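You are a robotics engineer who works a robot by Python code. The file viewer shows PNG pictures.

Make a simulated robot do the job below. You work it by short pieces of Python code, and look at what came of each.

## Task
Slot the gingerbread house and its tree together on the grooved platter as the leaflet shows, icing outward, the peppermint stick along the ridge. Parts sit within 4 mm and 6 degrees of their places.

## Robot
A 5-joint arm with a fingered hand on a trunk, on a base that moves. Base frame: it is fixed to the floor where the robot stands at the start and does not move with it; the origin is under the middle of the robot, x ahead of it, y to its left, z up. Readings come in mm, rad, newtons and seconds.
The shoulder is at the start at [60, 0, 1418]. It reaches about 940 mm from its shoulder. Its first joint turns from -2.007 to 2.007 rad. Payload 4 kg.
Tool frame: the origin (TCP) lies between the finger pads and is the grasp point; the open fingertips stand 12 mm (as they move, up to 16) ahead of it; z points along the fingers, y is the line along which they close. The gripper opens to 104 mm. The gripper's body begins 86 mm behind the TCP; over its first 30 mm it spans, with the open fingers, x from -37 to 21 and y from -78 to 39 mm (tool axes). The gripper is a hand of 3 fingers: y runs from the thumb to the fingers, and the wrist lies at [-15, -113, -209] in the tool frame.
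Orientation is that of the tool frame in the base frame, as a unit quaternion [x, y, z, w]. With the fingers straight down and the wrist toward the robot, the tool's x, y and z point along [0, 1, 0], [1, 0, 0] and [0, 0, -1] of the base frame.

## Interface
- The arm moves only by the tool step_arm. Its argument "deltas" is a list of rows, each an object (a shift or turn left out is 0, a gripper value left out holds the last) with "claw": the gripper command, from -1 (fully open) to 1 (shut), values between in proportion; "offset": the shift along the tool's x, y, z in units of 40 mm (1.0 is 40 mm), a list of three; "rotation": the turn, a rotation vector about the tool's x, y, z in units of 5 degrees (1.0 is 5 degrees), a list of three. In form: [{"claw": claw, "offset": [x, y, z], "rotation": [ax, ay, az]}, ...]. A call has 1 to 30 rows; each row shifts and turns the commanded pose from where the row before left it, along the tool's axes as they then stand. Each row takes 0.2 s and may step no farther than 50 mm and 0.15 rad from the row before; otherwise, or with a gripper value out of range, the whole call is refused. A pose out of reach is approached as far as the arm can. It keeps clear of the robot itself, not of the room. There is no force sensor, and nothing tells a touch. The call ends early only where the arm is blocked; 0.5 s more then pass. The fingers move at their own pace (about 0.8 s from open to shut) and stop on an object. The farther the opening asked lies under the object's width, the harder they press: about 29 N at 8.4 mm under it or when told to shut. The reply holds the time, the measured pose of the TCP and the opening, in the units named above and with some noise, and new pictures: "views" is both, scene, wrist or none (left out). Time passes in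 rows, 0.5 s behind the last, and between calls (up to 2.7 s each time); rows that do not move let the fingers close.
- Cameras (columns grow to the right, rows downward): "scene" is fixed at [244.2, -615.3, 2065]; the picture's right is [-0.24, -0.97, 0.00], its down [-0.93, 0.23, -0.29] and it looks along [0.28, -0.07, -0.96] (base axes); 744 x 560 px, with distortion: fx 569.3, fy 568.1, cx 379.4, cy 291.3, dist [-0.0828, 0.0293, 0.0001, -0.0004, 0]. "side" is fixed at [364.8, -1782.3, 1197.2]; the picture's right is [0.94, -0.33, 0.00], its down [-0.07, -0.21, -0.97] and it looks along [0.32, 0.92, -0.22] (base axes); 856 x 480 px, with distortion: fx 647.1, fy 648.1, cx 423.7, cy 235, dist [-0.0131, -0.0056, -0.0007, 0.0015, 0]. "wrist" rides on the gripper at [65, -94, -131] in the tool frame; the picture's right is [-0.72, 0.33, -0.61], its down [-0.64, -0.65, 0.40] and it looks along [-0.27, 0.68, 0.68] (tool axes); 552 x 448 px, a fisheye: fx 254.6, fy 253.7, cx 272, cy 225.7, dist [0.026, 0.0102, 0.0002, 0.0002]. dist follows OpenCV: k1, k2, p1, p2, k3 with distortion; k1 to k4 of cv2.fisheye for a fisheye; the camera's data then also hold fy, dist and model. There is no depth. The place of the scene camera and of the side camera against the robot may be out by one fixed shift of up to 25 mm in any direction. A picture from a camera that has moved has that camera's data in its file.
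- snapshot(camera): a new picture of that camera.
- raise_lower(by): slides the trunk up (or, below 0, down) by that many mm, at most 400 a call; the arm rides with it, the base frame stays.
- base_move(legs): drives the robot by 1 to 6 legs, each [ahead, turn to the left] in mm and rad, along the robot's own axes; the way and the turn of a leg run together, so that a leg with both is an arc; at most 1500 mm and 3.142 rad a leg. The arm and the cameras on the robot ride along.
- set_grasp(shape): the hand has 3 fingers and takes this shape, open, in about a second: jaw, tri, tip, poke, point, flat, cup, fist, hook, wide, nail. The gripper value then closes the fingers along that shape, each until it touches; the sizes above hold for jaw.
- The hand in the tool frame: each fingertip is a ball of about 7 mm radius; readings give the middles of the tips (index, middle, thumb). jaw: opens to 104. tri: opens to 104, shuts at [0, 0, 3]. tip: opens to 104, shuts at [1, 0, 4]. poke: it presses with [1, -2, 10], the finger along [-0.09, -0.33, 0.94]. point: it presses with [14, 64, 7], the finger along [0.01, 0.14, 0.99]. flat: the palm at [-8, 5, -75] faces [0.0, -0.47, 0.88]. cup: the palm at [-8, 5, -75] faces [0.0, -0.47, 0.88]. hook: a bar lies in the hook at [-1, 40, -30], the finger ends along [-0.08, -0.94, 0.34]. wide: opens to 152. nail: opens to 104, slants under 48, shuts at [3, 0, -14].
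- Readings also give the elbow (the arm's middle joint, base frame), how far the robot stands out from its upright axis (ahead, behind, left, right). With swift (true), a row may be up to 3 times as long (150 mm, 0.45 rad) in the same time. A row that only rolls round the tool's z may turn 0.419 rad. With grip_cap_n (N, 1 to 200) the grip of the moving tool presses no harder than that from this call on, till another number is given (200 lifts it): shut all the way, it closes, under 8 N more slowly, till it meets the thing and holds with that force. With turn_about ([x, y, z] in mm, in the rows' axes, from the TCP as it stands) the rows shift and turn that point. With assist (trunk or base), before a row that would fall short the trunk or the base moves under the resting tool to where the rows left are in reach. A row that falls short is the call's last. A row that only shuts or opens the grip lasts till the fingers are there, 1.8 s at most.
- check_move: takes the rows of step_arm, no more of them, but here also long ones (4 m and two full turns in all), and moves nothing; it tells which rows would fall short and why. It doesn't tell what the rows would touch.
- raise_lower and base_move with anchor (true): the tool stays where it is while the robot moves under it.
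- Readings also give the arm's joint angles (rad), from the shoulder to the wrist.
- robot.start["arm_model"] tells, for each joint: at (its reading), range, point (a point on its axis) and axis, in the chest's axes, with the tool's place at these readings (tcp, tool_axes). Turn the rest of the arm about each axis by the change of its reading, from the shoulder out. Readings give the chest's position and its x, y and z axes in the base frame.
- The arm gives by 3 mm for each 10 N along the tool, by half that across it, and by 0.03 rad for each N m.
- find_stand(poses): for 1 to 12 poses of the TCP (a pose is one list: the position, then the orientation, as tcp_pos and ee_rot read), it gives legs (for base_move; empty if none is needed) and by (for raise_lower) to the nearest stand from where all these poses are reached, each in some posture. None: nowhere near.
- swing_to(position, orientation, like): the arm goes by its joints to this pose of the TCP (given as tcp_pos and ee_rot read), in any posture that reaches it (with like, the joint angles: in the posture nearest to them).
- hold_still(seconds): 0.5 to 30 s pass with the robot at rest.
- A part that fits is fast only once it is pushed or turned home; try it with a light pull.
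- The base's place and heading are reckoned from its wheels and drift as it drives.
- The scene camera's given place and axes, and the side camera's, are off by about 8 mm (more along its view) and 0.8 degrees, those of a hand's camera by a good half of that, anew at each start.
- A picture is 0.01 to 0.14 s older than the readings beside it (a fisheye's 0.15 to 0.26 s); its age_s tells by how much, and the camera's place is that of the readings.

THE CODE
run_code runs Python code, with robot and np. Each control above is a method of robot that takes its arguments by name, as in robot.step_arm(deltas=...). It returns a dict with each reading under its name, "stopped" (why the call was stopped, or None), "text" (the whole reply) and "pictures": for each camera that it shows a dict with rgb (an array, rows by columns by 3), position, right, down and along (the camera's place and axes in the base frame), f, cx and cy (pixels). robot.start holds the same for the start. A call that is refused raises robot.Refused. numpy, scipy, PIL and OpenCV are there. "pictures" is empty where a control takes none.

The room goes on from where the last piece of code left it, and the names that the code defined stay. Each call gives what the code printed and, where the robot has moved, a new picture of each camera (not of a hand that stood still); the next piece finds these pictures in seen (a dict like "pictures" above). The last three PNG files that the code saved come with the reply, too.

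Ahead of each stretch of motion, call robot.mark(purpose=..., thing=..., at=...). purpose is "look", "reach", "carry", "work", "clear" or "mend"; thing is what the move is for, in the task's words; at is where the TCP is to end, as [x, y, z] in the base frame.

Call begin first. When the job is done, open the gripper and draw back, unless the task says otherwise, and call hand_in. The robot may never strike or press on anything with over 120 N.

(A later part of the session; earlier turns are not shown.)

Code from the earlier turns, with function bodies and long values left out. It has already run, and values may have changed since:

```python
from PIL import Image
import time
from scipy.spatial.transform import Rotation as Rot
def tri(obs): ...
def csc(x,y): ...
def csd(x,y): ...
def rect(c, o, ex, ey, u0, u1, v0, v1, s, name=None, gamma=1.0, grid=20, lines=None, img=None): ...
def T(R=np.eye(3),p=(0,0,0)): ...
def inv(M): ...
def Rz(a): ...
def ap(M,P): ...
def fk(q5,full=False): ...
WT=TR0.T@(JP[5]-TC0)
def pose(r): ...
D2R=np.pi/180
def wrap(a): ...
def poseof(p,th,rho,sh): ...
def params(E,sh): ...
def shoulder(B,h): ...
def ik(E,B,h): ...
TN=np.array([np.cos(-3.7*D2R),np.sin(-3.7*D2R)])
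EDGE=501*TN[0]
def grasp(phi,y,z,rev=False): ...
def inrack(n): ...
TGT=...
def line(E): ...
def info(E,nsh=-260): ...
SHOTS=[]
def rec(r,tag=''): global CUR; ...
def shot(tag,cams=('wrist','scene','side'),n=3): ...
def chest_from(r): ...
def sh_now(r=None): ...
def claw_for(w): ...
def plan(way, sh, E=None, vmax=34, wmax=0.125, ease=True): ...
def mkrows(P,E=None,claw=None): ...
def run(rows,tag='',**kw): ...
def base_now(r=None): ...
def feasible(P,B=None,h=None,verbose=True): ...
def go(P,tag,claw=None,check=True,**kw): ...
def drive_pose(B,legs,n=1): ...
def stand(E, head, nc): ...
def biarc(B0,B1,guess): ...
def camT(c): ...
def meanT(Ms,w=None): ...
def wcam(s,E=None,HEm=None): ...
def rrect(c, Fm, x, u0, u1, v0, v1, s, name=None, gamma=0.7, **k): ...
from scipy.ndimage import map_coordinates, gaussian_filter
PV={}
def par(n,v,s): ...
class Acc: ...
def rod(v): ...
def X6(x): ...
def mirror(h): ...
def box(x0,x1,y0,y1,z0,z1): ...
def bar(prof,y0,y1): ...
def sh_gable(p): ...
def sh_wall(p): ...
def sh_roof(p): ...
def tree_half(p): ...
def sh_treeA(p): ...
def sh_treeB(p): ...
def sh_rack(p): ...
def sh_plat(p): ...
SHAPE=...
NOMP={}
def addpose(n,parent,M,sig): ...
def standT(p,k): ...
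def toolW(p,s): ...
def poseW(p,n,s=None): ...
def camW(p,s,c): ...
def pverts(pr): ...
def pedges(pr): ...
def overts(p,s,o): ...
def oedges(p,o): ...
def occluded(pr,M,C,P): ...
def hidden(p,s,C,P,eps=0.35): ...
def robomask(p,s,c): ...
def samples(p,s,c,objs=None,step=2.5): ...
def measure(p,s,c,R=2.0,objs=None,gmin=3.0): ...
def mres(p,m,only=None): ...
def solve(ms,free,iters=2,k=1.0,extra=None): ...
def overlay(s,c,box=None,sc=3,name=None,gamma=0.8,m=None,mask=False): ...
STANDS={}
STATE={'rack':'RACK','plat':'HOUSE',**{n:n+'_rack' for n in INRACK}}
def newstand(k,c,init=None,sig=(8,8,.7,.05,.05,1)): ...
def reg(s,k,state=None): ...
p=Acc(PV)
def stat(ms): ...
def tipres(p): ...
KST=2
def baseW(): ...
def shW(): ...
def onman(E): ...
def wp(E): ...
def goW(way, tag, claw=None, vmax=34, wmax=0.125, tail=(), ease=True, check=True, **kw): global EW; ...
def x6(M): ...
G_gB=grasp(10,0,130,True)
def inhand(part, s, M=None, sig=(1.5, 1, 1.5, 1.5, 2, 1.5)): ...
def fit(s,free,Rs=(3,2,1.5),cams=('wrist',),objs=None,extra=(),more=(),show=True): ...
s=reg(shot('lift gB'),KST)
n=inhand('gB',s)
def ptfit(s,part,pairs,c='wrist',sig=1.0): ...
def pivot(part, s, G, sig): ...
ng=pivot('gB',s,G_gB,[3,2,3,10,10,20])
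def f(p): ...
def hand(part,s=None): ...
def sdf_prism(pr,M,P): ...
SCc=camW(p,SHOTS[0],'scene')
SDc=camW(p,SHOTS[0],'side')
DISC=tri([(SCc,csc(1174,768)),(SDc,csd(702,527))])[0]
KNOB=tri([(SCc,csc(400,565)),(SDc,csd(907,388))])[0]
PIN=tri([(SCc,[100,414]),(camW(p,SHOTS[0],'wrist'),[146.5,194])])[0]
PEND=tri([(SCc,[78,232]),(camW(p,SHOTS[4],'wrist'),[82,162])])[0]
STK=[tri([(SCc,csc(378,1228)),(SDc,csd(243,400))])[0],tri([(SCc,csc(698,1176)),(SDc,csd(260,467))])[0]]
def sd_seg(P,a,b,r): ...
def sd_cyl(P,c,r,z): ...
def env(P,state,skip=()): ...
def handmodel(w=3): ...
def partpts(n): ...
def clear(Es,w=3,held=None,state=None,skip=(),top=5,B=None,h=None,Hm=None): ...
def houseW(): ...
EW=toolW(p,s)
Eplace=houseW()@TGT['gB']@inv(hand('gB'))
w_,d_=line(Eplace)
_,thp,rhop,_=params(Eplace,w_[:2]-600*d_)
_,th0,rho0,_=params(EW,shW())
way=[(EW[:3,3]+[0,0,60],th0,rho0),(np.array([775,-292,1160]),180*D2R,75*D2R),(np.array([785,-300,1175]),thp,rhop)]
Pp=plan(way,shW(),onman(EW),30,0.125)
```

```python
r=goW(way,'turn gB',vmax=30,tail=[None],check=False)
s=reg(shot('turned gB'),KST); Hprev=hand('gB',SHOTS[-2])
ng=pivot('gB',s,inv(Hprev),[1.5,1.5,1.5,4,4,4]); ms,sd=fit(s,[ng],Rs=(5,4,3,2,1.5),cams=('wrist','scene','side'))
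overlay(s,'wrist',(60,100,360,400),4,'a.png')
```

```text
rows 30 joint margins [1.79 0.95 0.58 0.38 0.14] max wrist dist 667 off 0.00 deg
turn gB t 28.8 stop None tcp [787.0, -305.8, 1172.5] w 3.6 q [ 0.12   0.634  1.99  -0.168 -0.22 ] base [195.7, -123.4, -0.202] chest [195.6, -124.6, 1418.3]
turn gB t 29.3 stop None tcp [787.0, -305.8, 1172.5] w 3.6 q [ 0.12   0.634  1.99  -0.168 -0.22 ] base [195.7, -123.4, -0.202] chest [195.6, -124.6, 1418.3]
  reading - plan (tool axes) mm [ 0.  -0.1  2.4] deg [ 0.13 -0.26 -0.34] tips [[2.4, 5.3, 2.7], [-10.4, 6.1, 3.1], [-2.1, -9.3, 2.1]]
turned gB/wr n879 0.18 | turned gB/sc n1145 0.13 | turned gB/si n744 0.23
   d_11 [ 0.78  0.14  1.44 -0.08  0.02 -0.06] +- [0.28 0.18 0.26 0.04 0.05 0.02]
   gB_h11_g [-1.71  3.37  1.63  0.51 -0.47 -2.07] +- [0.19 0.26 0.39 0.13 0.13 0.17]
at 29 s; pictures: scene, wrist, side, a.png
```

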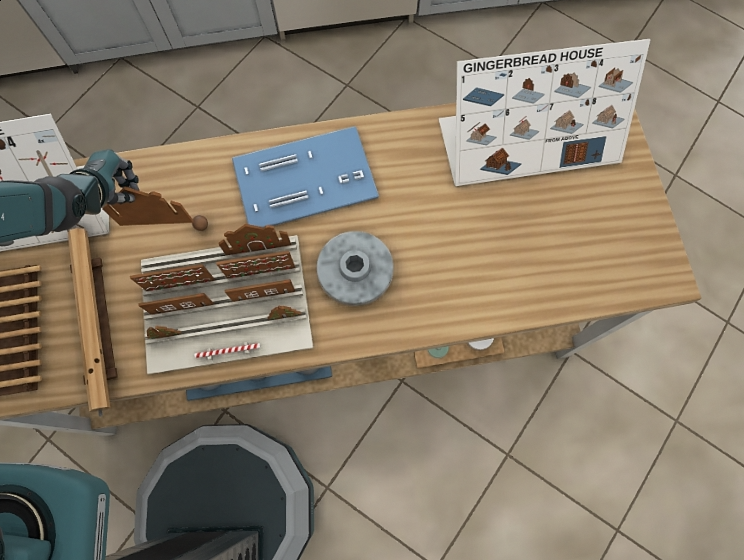

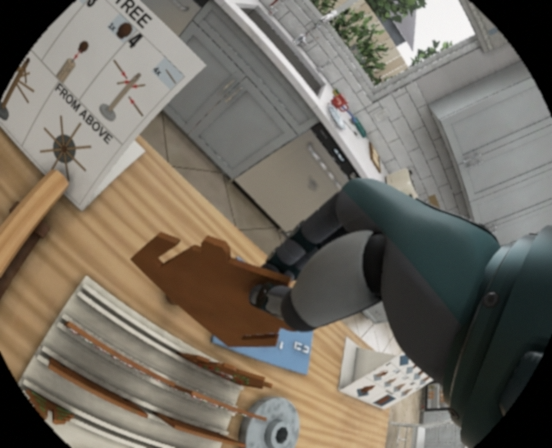

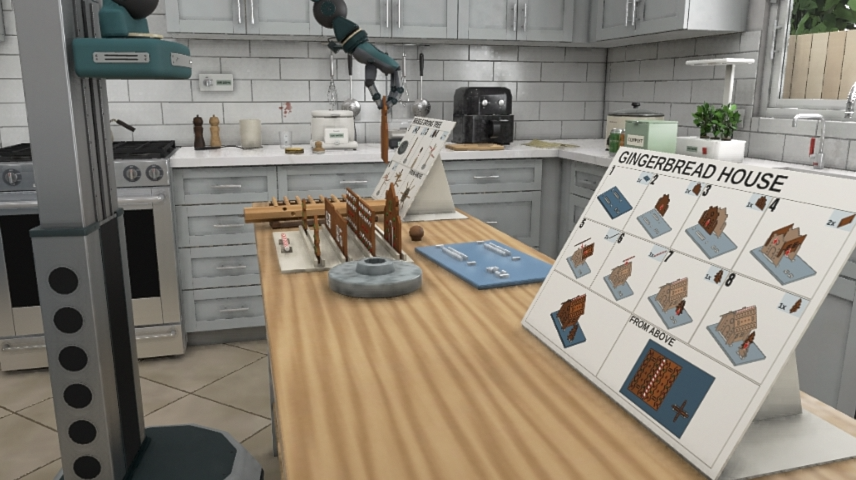

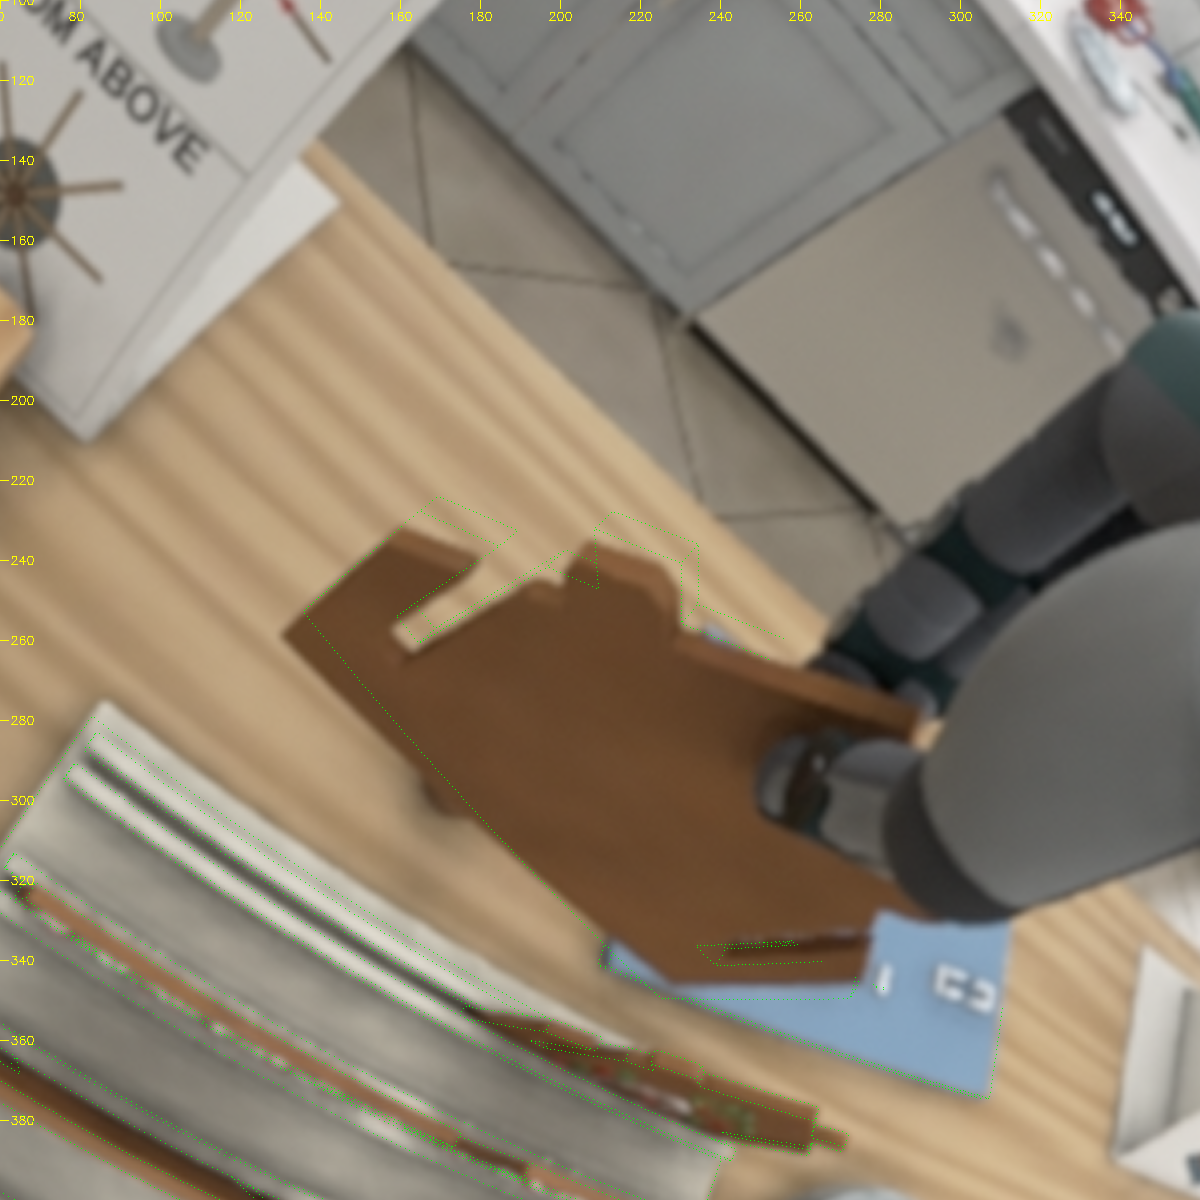

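```python
import itertools
def coarse(s,part,ng,rng=(8,8,16),step=1.5,cams=('wrist',),ntop=4):
    pr=SHAPE[part](p)[0]; V=pverts(pr); E=pedges(pr); E=E[abs(V[E[:,0],0]-V[E[:,1],0])<1e-6]
    Pts=[];Tn=[]
    for a,b in E:
        L=np.linalg.norm(V[b]-V[a]); k=max(1,int(L/5))
        for t in (np.arange(k)+.5)/k: Pts.append(V[a]+(V[b]-V[a])*t); Tn.append((V[b]-V[a])/L)
    Pts=np.array(Pts);Tn=np.array(Tn); H0=NOMP[s['state'][part]][1]; Pts=ap(H0,Pts); Tn=Tn@H0[:3,:3].T
    g=np.array(list(itertools.product(*[np.arange(-r,r+.01,step) if r else [0] for r in rng]))); Rm=Rot.from_rotvec(g*D2R).as_matrix(); Ew=toolW(p,s); tot=0
    for c in cams:
        cam=camW(p,s,c); m=robomask(p,s,c); im=cam.img; gx=gaussian_filter(im,(1.3,1.3,0),order=(0,1,0)); gy=gaussian_filter(im,(1.3,1.3,0),order=(1,0,0))
        Jxx=(gx*gx).mean(2)*(m==0); Jxy=(gx*gy).mean(2)*(m==0); Jyy=(gy*gy).mean(2)*(m==0); sc=[]
        for i in range(0,len(g),400):
            Q=np.einsum('kij,nj->kni',Rm[i:i+400],Pts); Tq=np.einsum('kij,nj->kni',Rm[i:i+400],Tn); u=cam.proj(ap(Ew,Q)); d=cam.proj(ap(Ew,Q+Tq))-u; d/=np.linalg.norm(d,axis=2,keepdims=True)+1e-9
            x=np.clip(np.round(u[...,0]).astype(int),0,m.shape[1]-1); y=np.clip(np.round(u[...,1]).astype(int),0,m.shape[0]-1)
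            nn=Jxx[y,x]*d[...,1]**2-2*Jxy[y,x]*d[...,0]*d[...,1]+Jyy[y,x]*d[...,0]**2; tt=Jxx[y,x]+Jyy[y,x]-nn
            sc.append(np.tanh(np.sqrt(np.maximum(nn-6*tt,0))/6).mean(1))
        tot=tot+np.concatenate(sc)
    o=np.argsort(-tot); out=[]
    for i in o[:300]:
        if all(np.abs(g[i]-g[j]).max()>2.1*step for j in out): out.append(i)
        if len(out)>=ntop: break
    return g[out],tot[out]
def track(part,s,Hprev,rng=(8,8,16),cams=('wrist','scene','side'),sigt=1.2,free=(),show=True):
    ng=pivot(part,s,inv(Hprev),[sigt,sigt,sigt,8,8,12]); g,sc=coarse(s,part,ng,rng); best=None
    for a in g:
        PV[ng][:]=np.r_[0,0,0,a]
        for R in (3,2,1.5): m=measure(p,s,'wrist',R,[part]); solve([m],[ng],1,extra=[])
        m=measure(p,s,'wrist',1.5,[part]); q=np.sum(np.exp(-0.5*(m['off']/0.5)**2)/m['sig'])
        if best is None or q>best[0]: best=(q,PV[ng].copy())
    PV[ng][:]=best[1]; ms,sd=fit(s,[ng]+list(free),Rs=(2,1.5),cams=cams,show=show); return ng
t0=time.time(); PV['d_11'][:]=0; ng=track('gB',s,Hprev); print(time.time()-t0)
print('vs nominal grasp',x6(hand('gB')@G_gB))
overlay(s,'wrist',(110,200,340,380),5,'a.png')
```

```text
turned gB/wr n961 0.16 | turned gB/sc n1169 0.12 | turned gB/si n747 0.21
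   d_11 [ 0.9  -0.11  1.48 -0.13  0.   -0.07] +- [0.25 0.16 0.24 0.04 0.05 0.02]
   gB_h11_g [-1.2  -0.83 -0.03 -0.82 -0.41 -7.78] +- [0.12 0.18 0.29 0.07 0.1  0.07]
4.068150520324707
vs nominal grasp [-2.68 -1.84 -1.75  2.15 -2.97  3.09]
at 29 s; pictures: a.png
```

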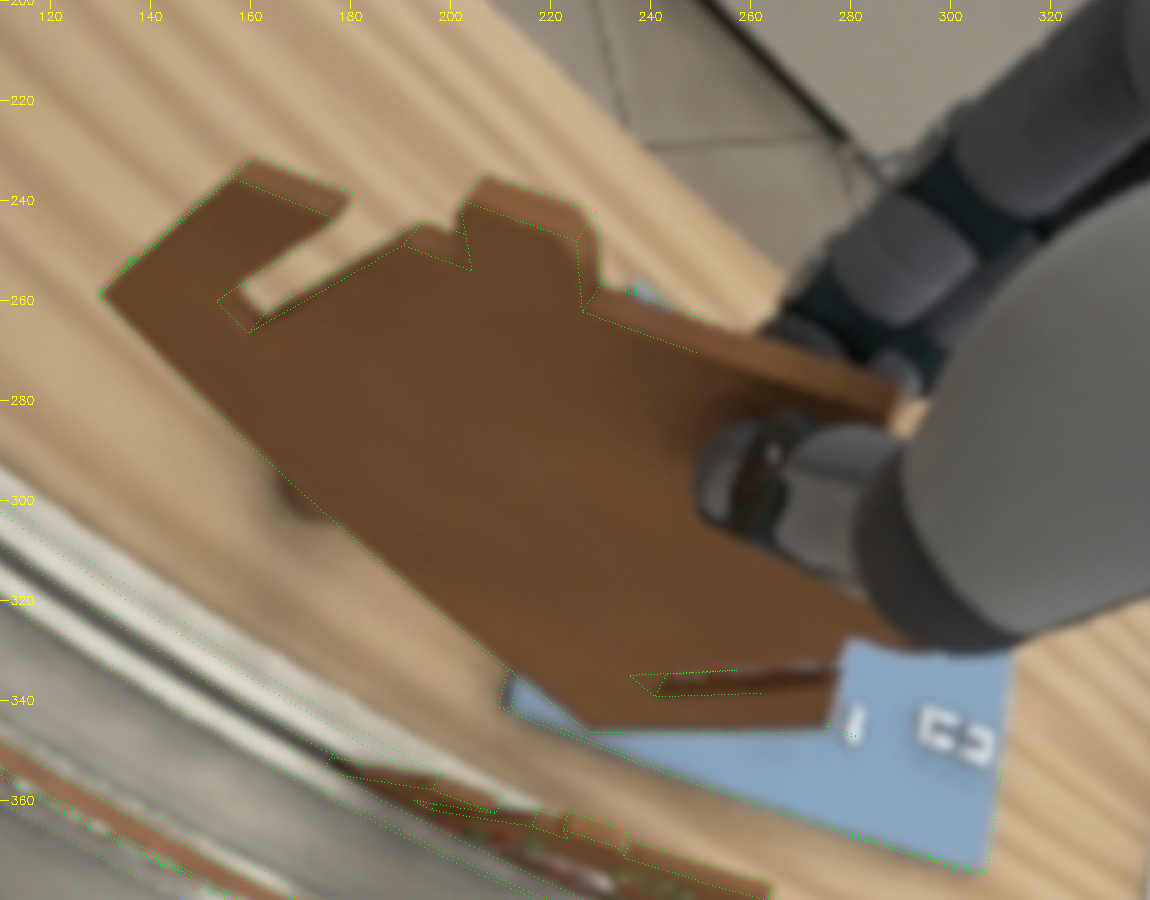

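```python
for k in range(2):
    r=rec(robot.hold_still(seconds=2),'hold'); print(r['fingertips']); Hprev=hand('gB')
    s=reg(shot('hold gB',cams=('wrist',)),KST); track('gB',s,Hprev,rng=(3,3,6),cams=('wrist',),show=False); print('vs nominal grasp',x6(hand('gB')@G_gB))
```

```text
hold t 31.3 stop None tcp [787.0, -305.9, 1172.5] w 3.6 q [ 0.12   0.634  1.99  -0.168 -0.22 ] base [195.7, -123.4, -0.202] chest [195.6, -124.6, 1418.3]
[[2.4, 5.3, 2.7], [-10.4, 6.1, 3.1], [-2.1, -9.3, 2.1]]
vs nominal grasp [-2.63 -2.03 -1.96  2.06 -2.84  2.9 ]
hold t 33.3 stop None tcp [787.0, -305.9, 1172.5] w 3.6 q [ 0.12   0.634  1.99  -0.168 -0.22 ] base [195.7, -123.4, -0.202] chest [195.6, -124.6, 1418.3]
[[2.4, 5.3, 2.7], [-10.4, 6.1, 3.1], [-2.1, -9.3, 2.1]]
vs nominal grasp [-2.61 -2.03 -2.    2.06 -2.85  2.89]
at 33 s; pictures: scene, wrist, side
```

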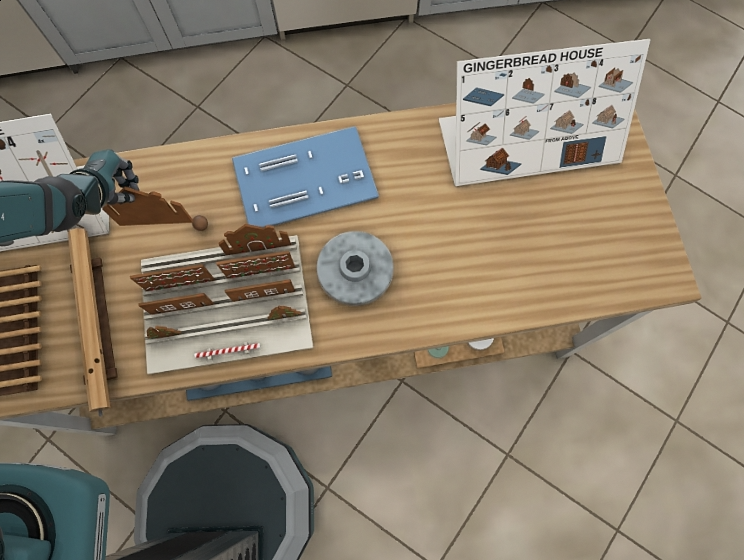

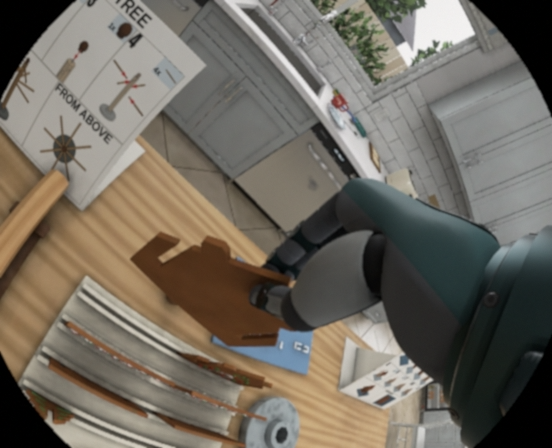

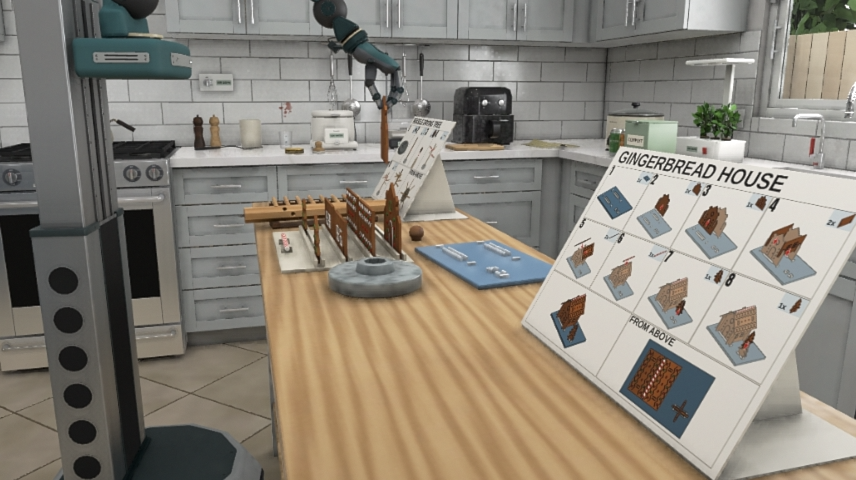

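```python
from scipy.optimize import minimize
TA=np.arctan2(TN[1],TN[0])
def support(a): a=a-TA; return np.maximum(290,326*abs(np.sin(a))+80*abs(np.cos(a)))
def shelfgap(pp): return 30-(pp[:,:2]@TN-EDGE)-support(pp[:,2])
def route(B0,B1,margin=12,show=True):
    best=None; d=B1[:2]-B0[:2]; L=np.linalg.norm(d); az=np.arctan2(d[1],d[0])
    m0=min(margin,shelfgap(np.array([B0,B1])).min()-0.5)
    def legs(x): return np.array([[x[0]*100,x[1]],[x[2]*100,x[3]],[x[4]*100,x[5]]])
    def cost(x):
        l=legs(x); return np.sqrt((l[:,0]/300)**2+(l[:,1]/0.8)**2+1e-3).sum()+0.02*abs(l[:,1]).sum()
    def eq(x): e=drive_pose(B0,legs(x))[-1]-B1; return np.r_[e[:2]/100,e[2]]
    def ineq(x):
        pp=drive_pose(B0,legs(x),6); return np.r_[(shelfgap(pp)-m0)/100,(pp[:,:2]@TN-EDGE+650)/100]
    for sg,a in((1,az),(-1,az+np.pi)):
        t1=wrap(a-B0[2]); t2=B1[2]-B0[2]-t1
        if abs(t2)>3.1: continue
        for b in(0,0.5):
            o=minimize(cost,[-b,t1,sg*L/100,0,b,t2],method='SLSQP',constraints=[{'type':'eq','fun':eq},{'type':'ineq','fun':ineq}],options={'maxiter':300})
            if abs(eq(o.x)).max()<2e-3 and ineq(o.x).min()>-0.01 and(best is None or o.fun<best.fun): best=o
    l=legs(best.x); pp=drive_pose(B0,l,6)
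    if show: print('legs',np.c_[l[:,0].round(0),(l[:,1]/D2R).round(1)].tolist(),'min shelf gap %.0f'%shelfgap(pp).min(),'headings %.0f..%.0f'%(pp[:,2].min()/D2R,pp[:,2].max()/D2R))
    return l
def sweep(legs,n=8):
    B,h=baseW(); M0=inv(T(Rz(B[2]),[B[0],B[1],0]))@EW
    return [T(Rz(a),[x,y,0])@M0 for x,y,a in drive_pose(B,legs,n)]
def drive(legs,tag):
    global KST,EW
    S_=standT(p,KST); r=rec(robot.base_move(legs=[[float(a),float(b)] for a,b in legs if abs(a)>0.3 or abs(b)>1e-3]),tag)
    if r['stopped']: print(r['text'])
    KST=max(STANDS)+1; B,h=base_now(); c=np.array([B[0],B[1],0.]); d=np.abs(np.array(legs)).sum(0)
    init=np.r_[ap(S_,c)-c,Rot.from_matrix(S_[:3,:3]).as_rotvec()/D2R]; init[2:5]=0
    newstand(KST,c,init,(3+0.015*d[0],3+0.015*d[0],.5,.04,.04,0.4+0.4*d[1])); EW=standT(p,KST)@pose(r); return r
EW=toolW(p,s); Eplace=houseW()@TGT['gB']@inv(hand('gB')); print(info(Eplace,-243))
for hd,nc in((-35,-282),(-50,-286),(-60,-298)):
    B1=stand(Eplace,hd*D2R,nc); print(hd,B1,shelfgap(B1[None]),ik(Eplace,B1,1418)); legs=route(baseW()[0],B1)
    print('  gF from here:',[(ph,round(ik(poseW(p,'gF_rack')@grasp(ph,0,130),B1,1418)[2]/D2R,1)) for ph in(-6,-3,0,3,6)])
```

```text
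psi  -2.8 th 140.8 roll  -11.4 reach  619 wrist z 1204 shoulder  224  -523
-35 [ 186.774 -489.223   -0.611] [22.] (array([-0.563,  1.391,  1.013,  0.054, -0.199]), np.float64(643.23739651004), np.float64(-6.93769574750349e-05))
legs [[-213.0, -51.5], [377.0, -26.7], [152.0, 54.5]] min shelf gap 22 headings -89..-20
  gF from here: [(-6, np.float64(-12.7)), (-3, np.float64(-9.4)), (0, np.float64(-6.1)), (3, np.float64(-2.9)), (6, np.float64(0.4))]
-50 [ 183.556 -477.01    -0.873] [25.042] (array([-0.824,  1.437,  0.91 ,  0.111, -0.199]), np.float64(656.2862237005345), np.float64(-6.937695747510149e-05))
legs [[-234.0, -39.5], [262.0, -35.8], [257.0, 36.5]] min shelf gap 25 headings -87..-18
  gF from here: [(-6, np.float64(-12.4)), (-3, np.float64(-9.2)), (0, np.float64(-6.0)), (3, np.float64(-2.7)), (6, np.float64(0.6))]
-60 [ 171.981 -470.039   -1.047] [12.395] (array([-0.999,  1.521,  0.726,  0.21 , -0.199]), np.float64(675.3856896038662), np.float64(-6.93769574750349e-05))
legs [[-226.0, -34.9], [201.0, -37.7], [294.0, 23.9]] min shelf gap 12 headings -84..-17
  gF from here: [(-6, np.float64(-12.1)), (-3, np.float64(-8.9)), (0, np.float64(-5.7)), (3, np.float64(-2.5)), (6, np.float64(0.7))]
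at 33 s; pictures: none, as the robot has not moved
```

```python
import inspect
def route(B0,B1,margin=12,show=True,wd=1.0):
    best=None; d=B1[:2]-B0[:2]; L=np.linalg.norm(d); az=np.arctan2(d[1],d[0])
    m0=min(margin,shelfgap(np.array([B0,B1])).min()-0.5)
    def legs(x): return np.array([[x[0]*100,x[1]],[x[2]*100,x[3]],[x[4]*100,x[5]]])
    def cost(x):
        l=legs(x); return np.sqrt((l[:,0]/300)**2+(l[:,1]/0.8)**2+1e-3).sum()+wd*np.sqrt(l[:,0]**2+25).sum()/300
    def eq(x): e=drive_pose(B0,legs(x))[-1]-B1; return np.r_[e[:2]/100,e[2]]
    def ineq(x):
        pp=drive_pose(B0,legs(x),8); return np.r_[(shelfgap(pp)-m0)/100,(pp[:,:2]@TN-EDGE+650)/100]
    for sg,a in((1,az),(-1,az+np.pi)):
        t1=wrap(a-B0[2]); t2=B1[2]-B0[2]-t1
        if abs(t2)>3.1: continue
        for b in(0,0.5):
            o=minimize(cost,[-b,t1,sg*L/100,0,b,t2],method='SLSQP',constraints=[{'type':'eq','fun':eq},{'type':'ineq','fun':ineq}],options={'maxiter':300})
            if abs(eq(o.x)).max()<2e-3 and ineq(o.x).min()>-0.01 and(best is None or o.fun<best.fun): best=o
    l=legs(best.x); pp=drive_pose(B0,l,8)
    if show: print('legs',np.c_[l[:,0].round(0),(l[:,1]/D2R).round(1)].tolist(),'min shelf gap %.0f'%shelfgap(pp).min(),'headings %.0f..%.0f'%(pp[:,2].min()/D2R,pp[:,2].max()/D2R))
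    return l
B1=stand(Eplace,-45*D2R,-286); legs=route(baseW()[0],B1,16); c=clear(sweep(legs),held='gB'); assert c>15
r=drive(legs,'drive2'); print(B1,baseW())
r=rec(robot.hold_still(seconds=0.5),'hold'); Hprev=hand('gB'); s=reg(shot('stand gB place'),KST)
track('gB',s,Hprev,rng=(3,3,9),cams=('wrist',),show=False); print('vs nominal grasp',x6(hand('gB')@G_gB))
overlay(s,'wrist',None,2,'a.png')
```

```text
legs [[-36.0, -78.0], [281.0, -10.4], [115.0, 54.7]] min shelf gap 16 headings -100..-21
  clear: gB-gF 41.4@0, gB-rB 70.8@1, gB-rA 82.2@0, gB-wB 91.2@2, gB-tB 95.7@2
drive2 t 41.5 stop None tcp [586.6, -955.6, 1173.7] w 3.7 q [ 0.12   0.632  1.991 -0.168 -0.22 ] base [185.8, -484.6, -0.768] chest [186.6, -484.7, 1418.5]
[ 183.316 -480.72    -0.785] (array([ 185.004, -481.236,   -0.763]), np.float64(1418.5))
hold t 42.0 stop None tcp [586.3, -955.7, 1173.8] w 3.7 q [ 0.12   0.632  1.991 -0.168 -0.22 ] base [185.8, -484.6, -0.768] chest [186.4, -484.6, 1418.5]
vs nominal grasp [-2.61 -1.34 -1.75  2.22 -2.78  2.77]
at 42 s; pictures: scene, wrist, side, a.png
```

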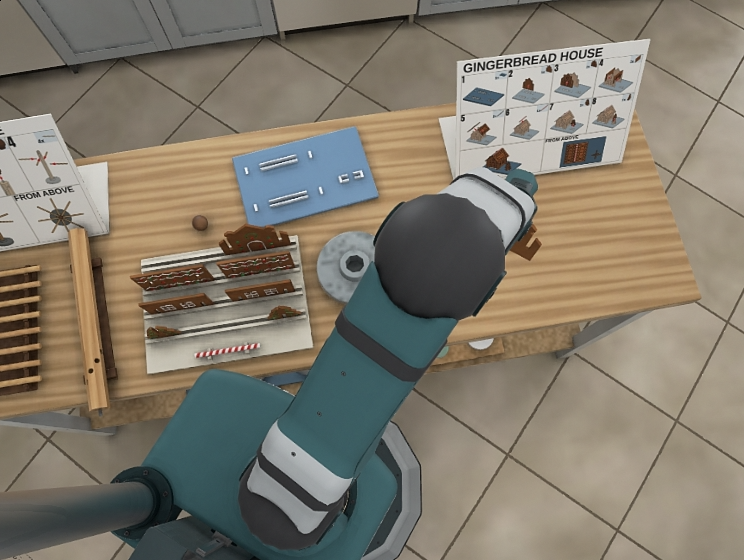

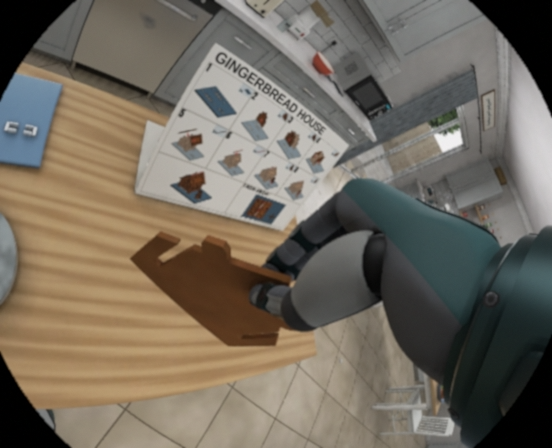

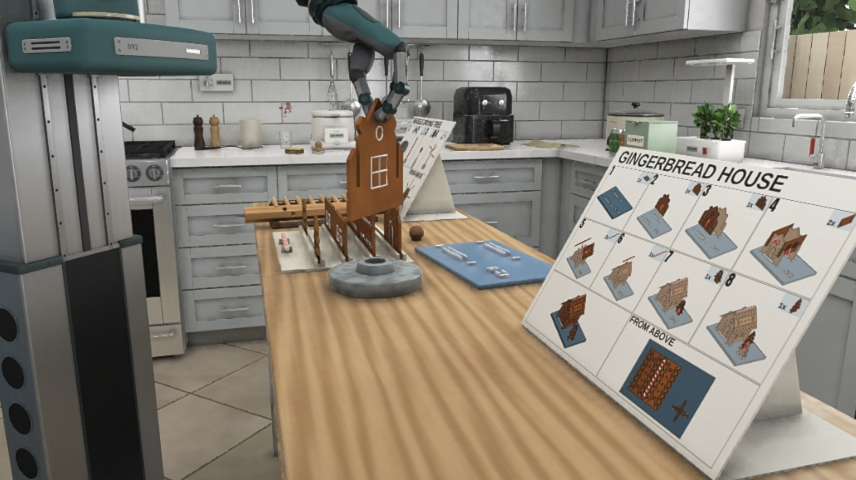

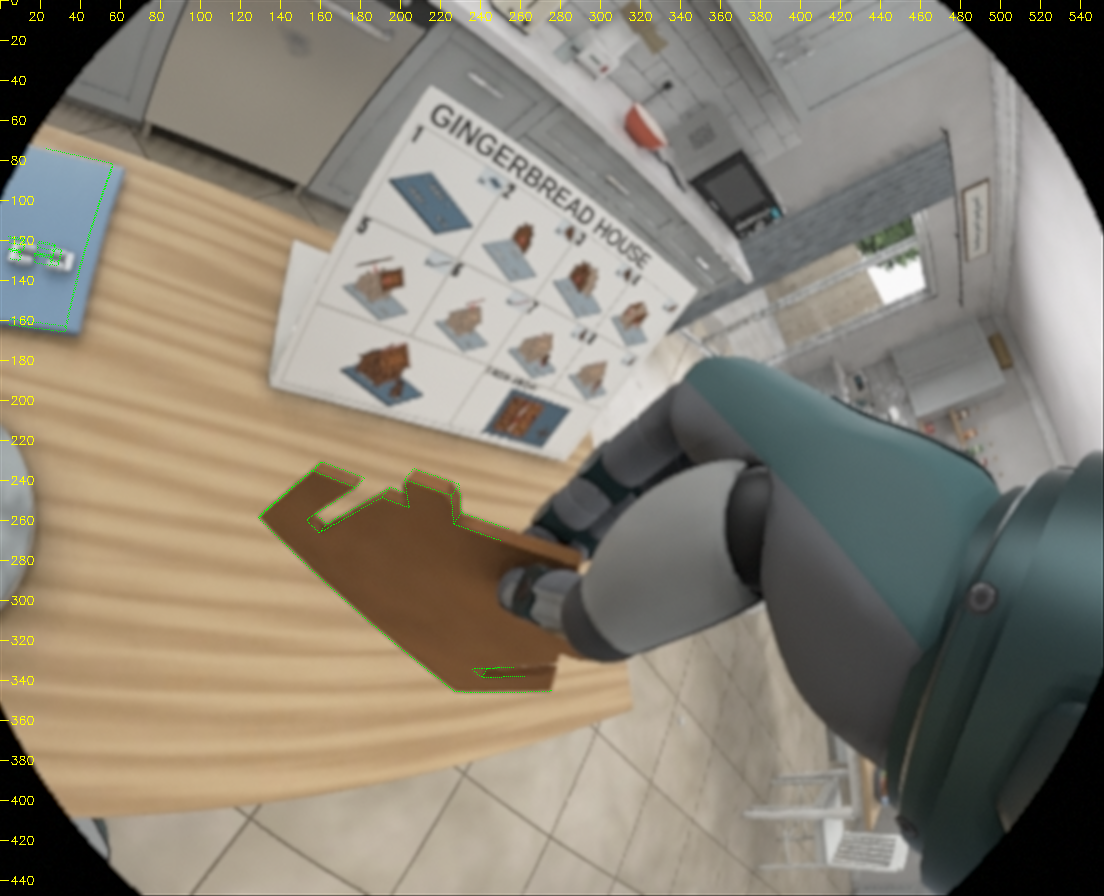

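```python
def relocate(s,objs=None,cams=('wrist',),rng=20,dyaw=1.5):
    # grid search of this stand's wheel drift on the static things in the wrist picture, then refine
    k='stand%d'%s['stand']; x0=PV[k].copy(); st=s['state']; static=[o for o in st if not inhandq(st[o]) and (objs is None or o in objs)]
    A,cam,m=samples(p,s,'wrist',step=4); names=list(st); A=A[np.isin(A[:,0],[names.index(o) for o in static])]
    im=cam.img; gx=gaussian_filter(im,(1.5,1.5,0),order=(0,1,0)); gy=gaussian_filter(im,(1.5,1.5,0),order=(1,0,0)); J=[(a*b).mean(2)*(m==0) for a,b in((gx,gx),(gx,gy),(gy,gy))]
    n=A[:,6:8]; best=(-1,)
    for dx in np.arange(-rng,rng+1,2.):
        for dy in np.arange(-rng,rng+1,2.):
            for da in(-dyaw,-dyaw/2,0,dyaw/2,dyaw):
                u=cam.copy(cam.pos+[dx,dy,0],Rz(da*D2R)@cam.R).proj(A[:,8:11]); x=np.clip(np.round(u[:,0]).astype(int),0,551); y=np.clip(np.round(u[:,1]).astype(int),0,447)
                nn=J[0][y,x]*n[:,0]**2+2*J[1][y,x]*n[:,0]*n[:,1]+J[2][y,x]*n[:,1]**2; tt=J[0][y,x]+J[2][y,x]-nn
                q=np.tanh(np.sqrt(np.maximum(nn-6*tt,0))/8).mean()*(1-0.1*(dx*dx+dy*dy)/rng**2)
                if q>best[0]: best=(q,dx,dy,da)
    q,dx,dy,da=best; Dm=T(p=cam.pos+[dx,dy,0])@T(Rz(da*D2R))@T(p=-cam.pos); c=STANDS[s['stand']]; M=T(p=-c)@Dm@standT(p,s['stand'])@T(p=c); PV[k][:]=x6(M); print('relocate',np.round(best,2),len(A))
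    return fit(s,[k],Rs=(3,2,1.5),cams=cams,objs=objs)
def inhandq(n):
    while n not in('W','TOOL'): n=NOMP[n][0]
    return n=='TOOL'
relocate(s); ng=s['state']['gB']+'_g'; fit(s,['stand%d'%KST,ng],Rs=(3,2,1.5),cams=('wrist','side'))
EW=toolW(p,s); print(baseW(),shelfgap(baseW()[0][None]))
Eplace=houseW()@TGT['gB']@inv(hand('gB')); print('unreachable turn',x6(inv(Eplace)@onman(Eplace)))
Eh=T(p=[0,0,32])@Eplace; _,th,rho=wp(Eh)
way=[(np.array([800,-760,1160]),th,rho),(Eh[:3,3]+[-25,-25,45],th,rho),Eh]
Pp=plan([wp(w) if isinstance(w,np.ndarray) else w for w in way],shW(),onman(EW),40); assert clear(Pp,held='gB')>12
r=goW(way,'hover gB',vmax=40,tail=[None,None])
Hprev=hand('gB'); s=reg(shot('hover gB'),KST); ng=track('gB',s,Hprev,rng=(3,3,6),cams=('wrist',),free=['stand%d'%KST]); print('vs nominal grasp',x6(hand('gB')@G_gB))
overlay(s,'wrist',(60,160,340,420),5,'a.png')
```

```text
relocate [0.59 4.   4.   1.5 ] 128
stand gB place/wr n239 0.12
   d_14 [ 0.03 -0.01  0.16  0.03 -0.06 -0.01] +- [0.6  0.6  0.58 0.11 0.1  0.12]
   stand3 [-0.6   5.04 -0.11  0.    0.01  1.14] +- [2.61 6.24 0.49 0.04 0.04 0.51]
stand gB place/wr n240 0.12 | stand gB place/si n828 0.20
   d_14 [ 0.07 -0.02  0.23  0.06 -0.08  0.  ] +- [0.6  0.6  0.48 0.09 0.08 0.12]
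   stand3 [ 2.36 12.76 -0.16  0.    0.02  0.54] +- [1.62 2.   0.43 0.04 0.04 0.15]
   gB_h14_g [-0.05  0.73  0.29  0.19  0.12 -0.13] +- [0.12 0.21 0.35 0.07 0.09 0.07]
(array([ 189.254, -471.914,   -0.757]), np.float64(1418.3375628136107)) [20.642]
unreachable turn [ 0.    0.    0.    0.08 -0.35  0.12]
  clear: gB-plat 21.8@15, gB-table 40.1@15, index-plat 138.4@15, thumb-plat 139.2@15, middle-plat 140.7@15
rows 16 joint margins [1.26 0.95 0.58 1.85 2.78] max wrist dist 635 off 0.00 deg
hover gB t 45.6 stop None tcp [956.8, -570.1, 1030.1] w 3.7 q [-0.696  1.316  1.066  0.07  -0.209] base [185.8, -484.6, -0.768] chest [186.4, -484.4, 1418.5]
  reading - plan (tool axes) mm [ 0.9 -0.7  0.7] deg [-0.14  0.1   0.01] tips [[1.5, 4.9, 3.5], [-10.4, 6.1, 3.1], [-2.1, -8.7, 0.9]]
hover gB/wr n291 0.21
   d_15 [ 0.21 -0.02  1.18 -0.04  0.01  0.04] +- [0.6  0.6  0.51 0.12 0.11 0.12]
   gB_h15_g [-0.32  0.09 -0.39  0.81  0.18 -0.23] +- [0.13 0.25 0.41 0.09 0.1  0.09]
   stand3 [ 1.94 16.57 -0.83  0.01  0.07  0.08] +- [0.93 2.34 0.45 0.04 0.04 0.16]
vs nominal grasp [-3.   -1.16 -2.11  3.06 -2.58  2.5 ]
at 46 s; pictures: scene, wrist, side, a.png
```

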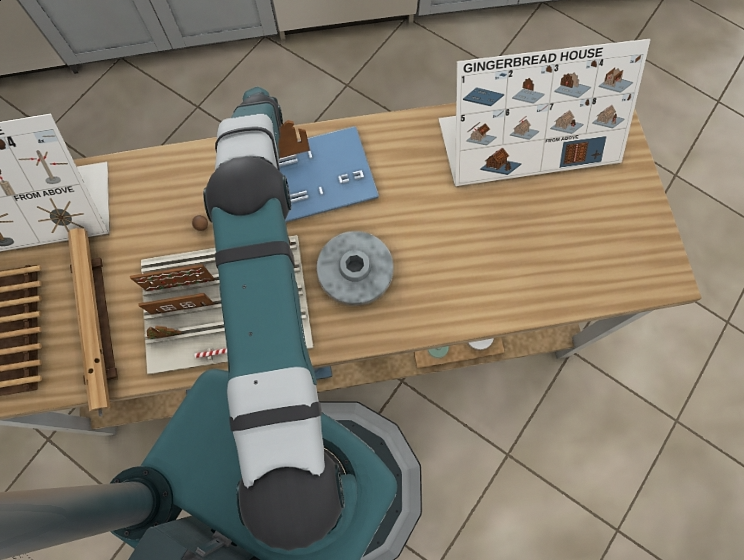

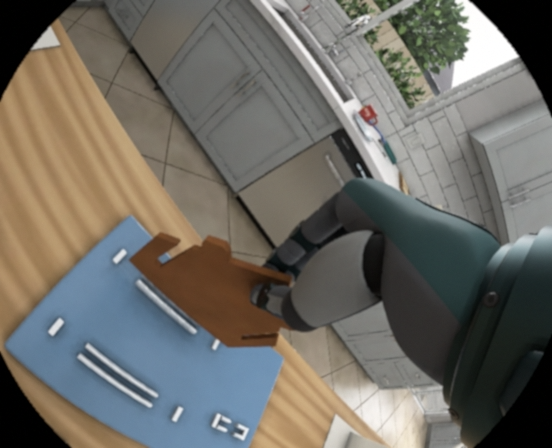

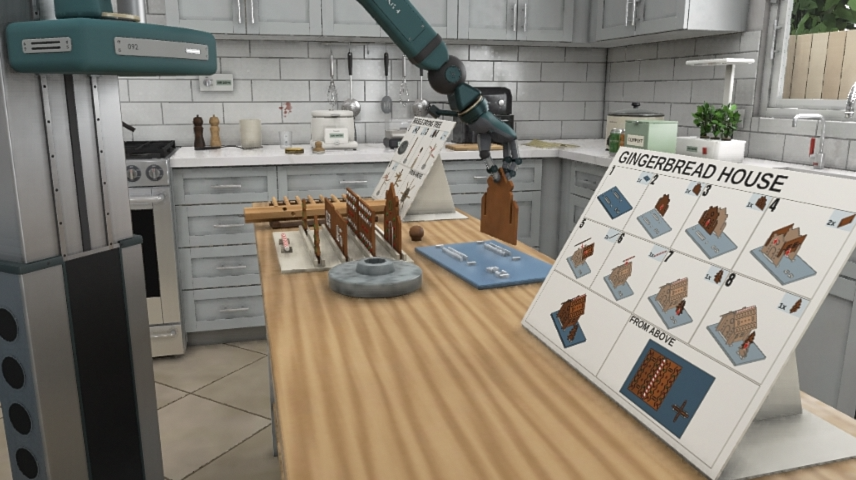

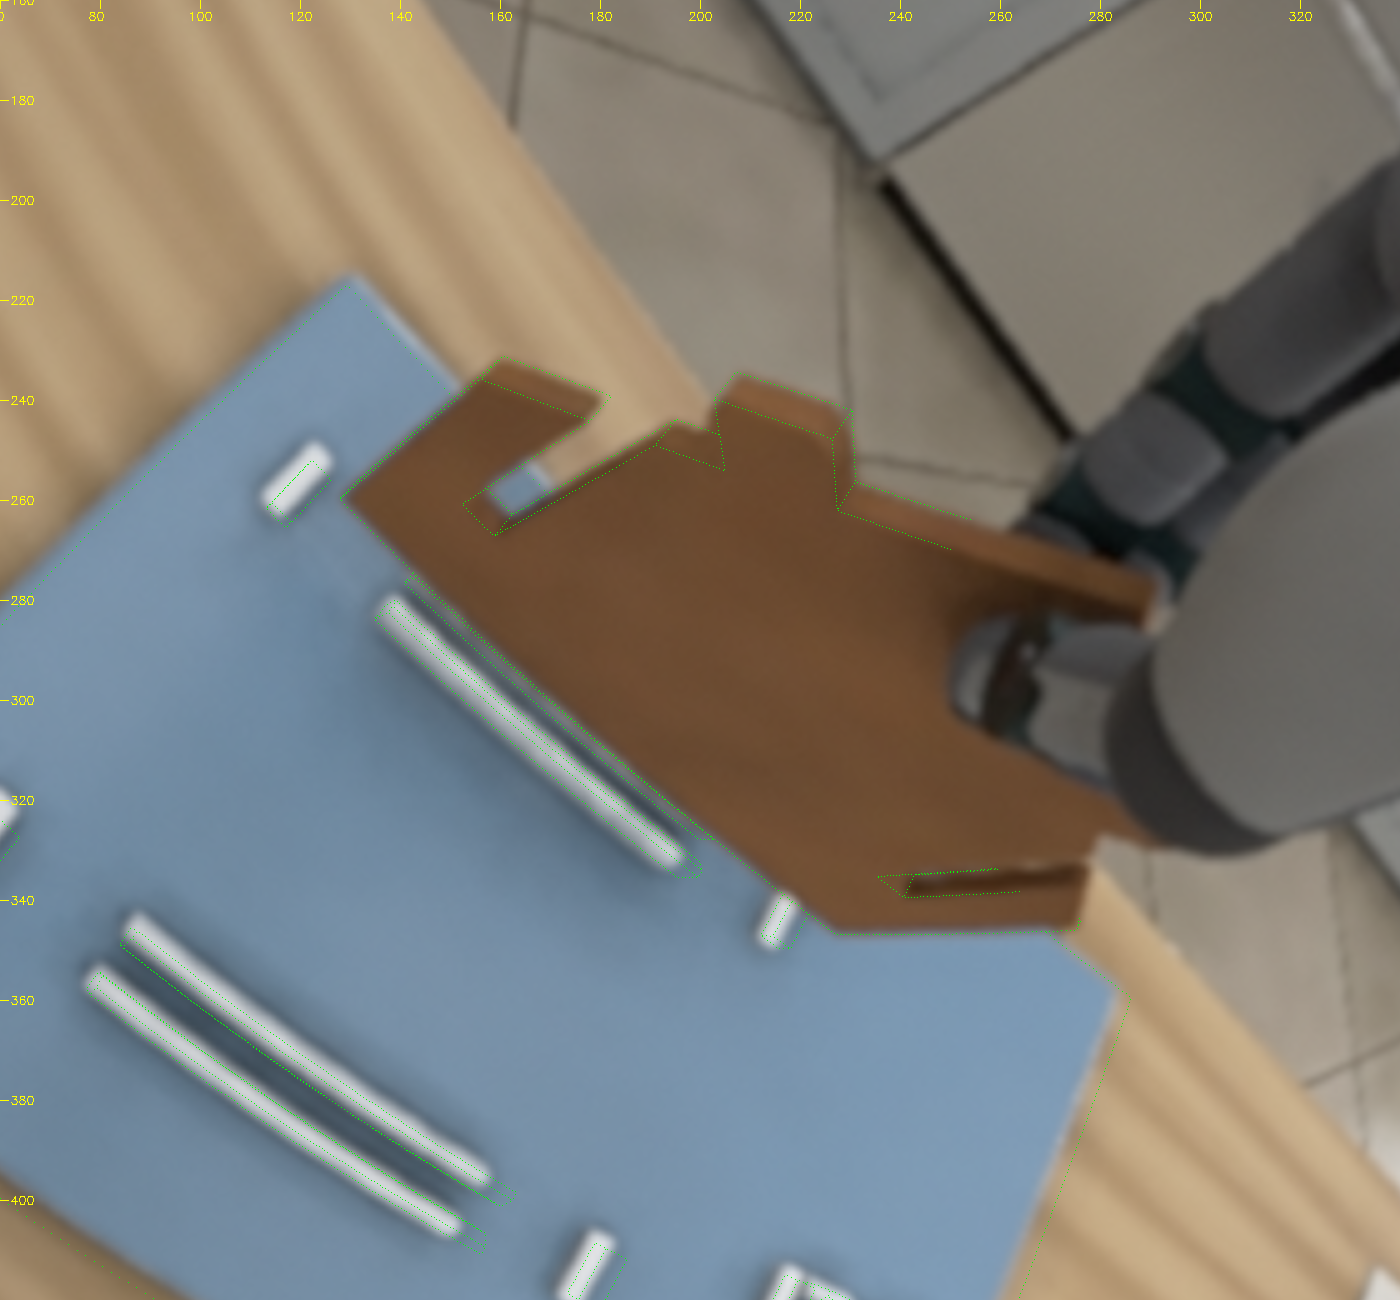

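```python
relocate(s,rng=8,dyaw=0.5); fit(s,['stand%d'%KST,ng],Rs=(2,1.5),cams=('wrist','side','scene'),more=[(SHOTS[14],'wrist'),(SHOTS[14],'side')])
cam=camW(p,s,'wrist'); Hw=houseW()
rect(cam,ap(Hw,[0,0,6]),-Hw[:3,1],Hw[:3,0],-110,210,-105,100,5.5,'a.png',1.0,grid=10)
a=overlay(s,'side',(440,222,540,292),14); Image.fromarray(a).save('b.png')
```

```text
relocate [ 0.65 -2.   -4.    0.  ] 560
hover gB/wr n476 0.16
   d_15 [ 0.    0.   -0.04  0.07 -0.14 -0.01] +- [0.6  0.6  0.47 0.11 0.08 0.12]
   stand3 [-1.11  5.71  0.03 -0.02  0.    0.69] +- [0.87 1.94 0.43 0.04 0.03 0.13]
hover gB/wr n484 0.18 | hover gB/si n791 0.21 | hover gB/sc n320 0.13 | stand gB place/wr n230 0.14 | stand gB place/si n828 0.21
   d_15 [-0.35 -1.02  0.74  0.19 -0.19 -0.03] +- [0.53 0.42 0.32 0.08 0.07 0.07]
   stand3 [ 0.45  6.12  0.19 -0.03 -0.02  0.7 ] +- [0.55 0.99 0.33 0.03 0.03 0.05]
   gB_h15_g [-0.36  0.32  0.04  0.88  0.17 -0.17] +- [0.12 0.17 0.25 0.07 0.1  0.07]
at 46 s; pictures: a.png, b.png
```

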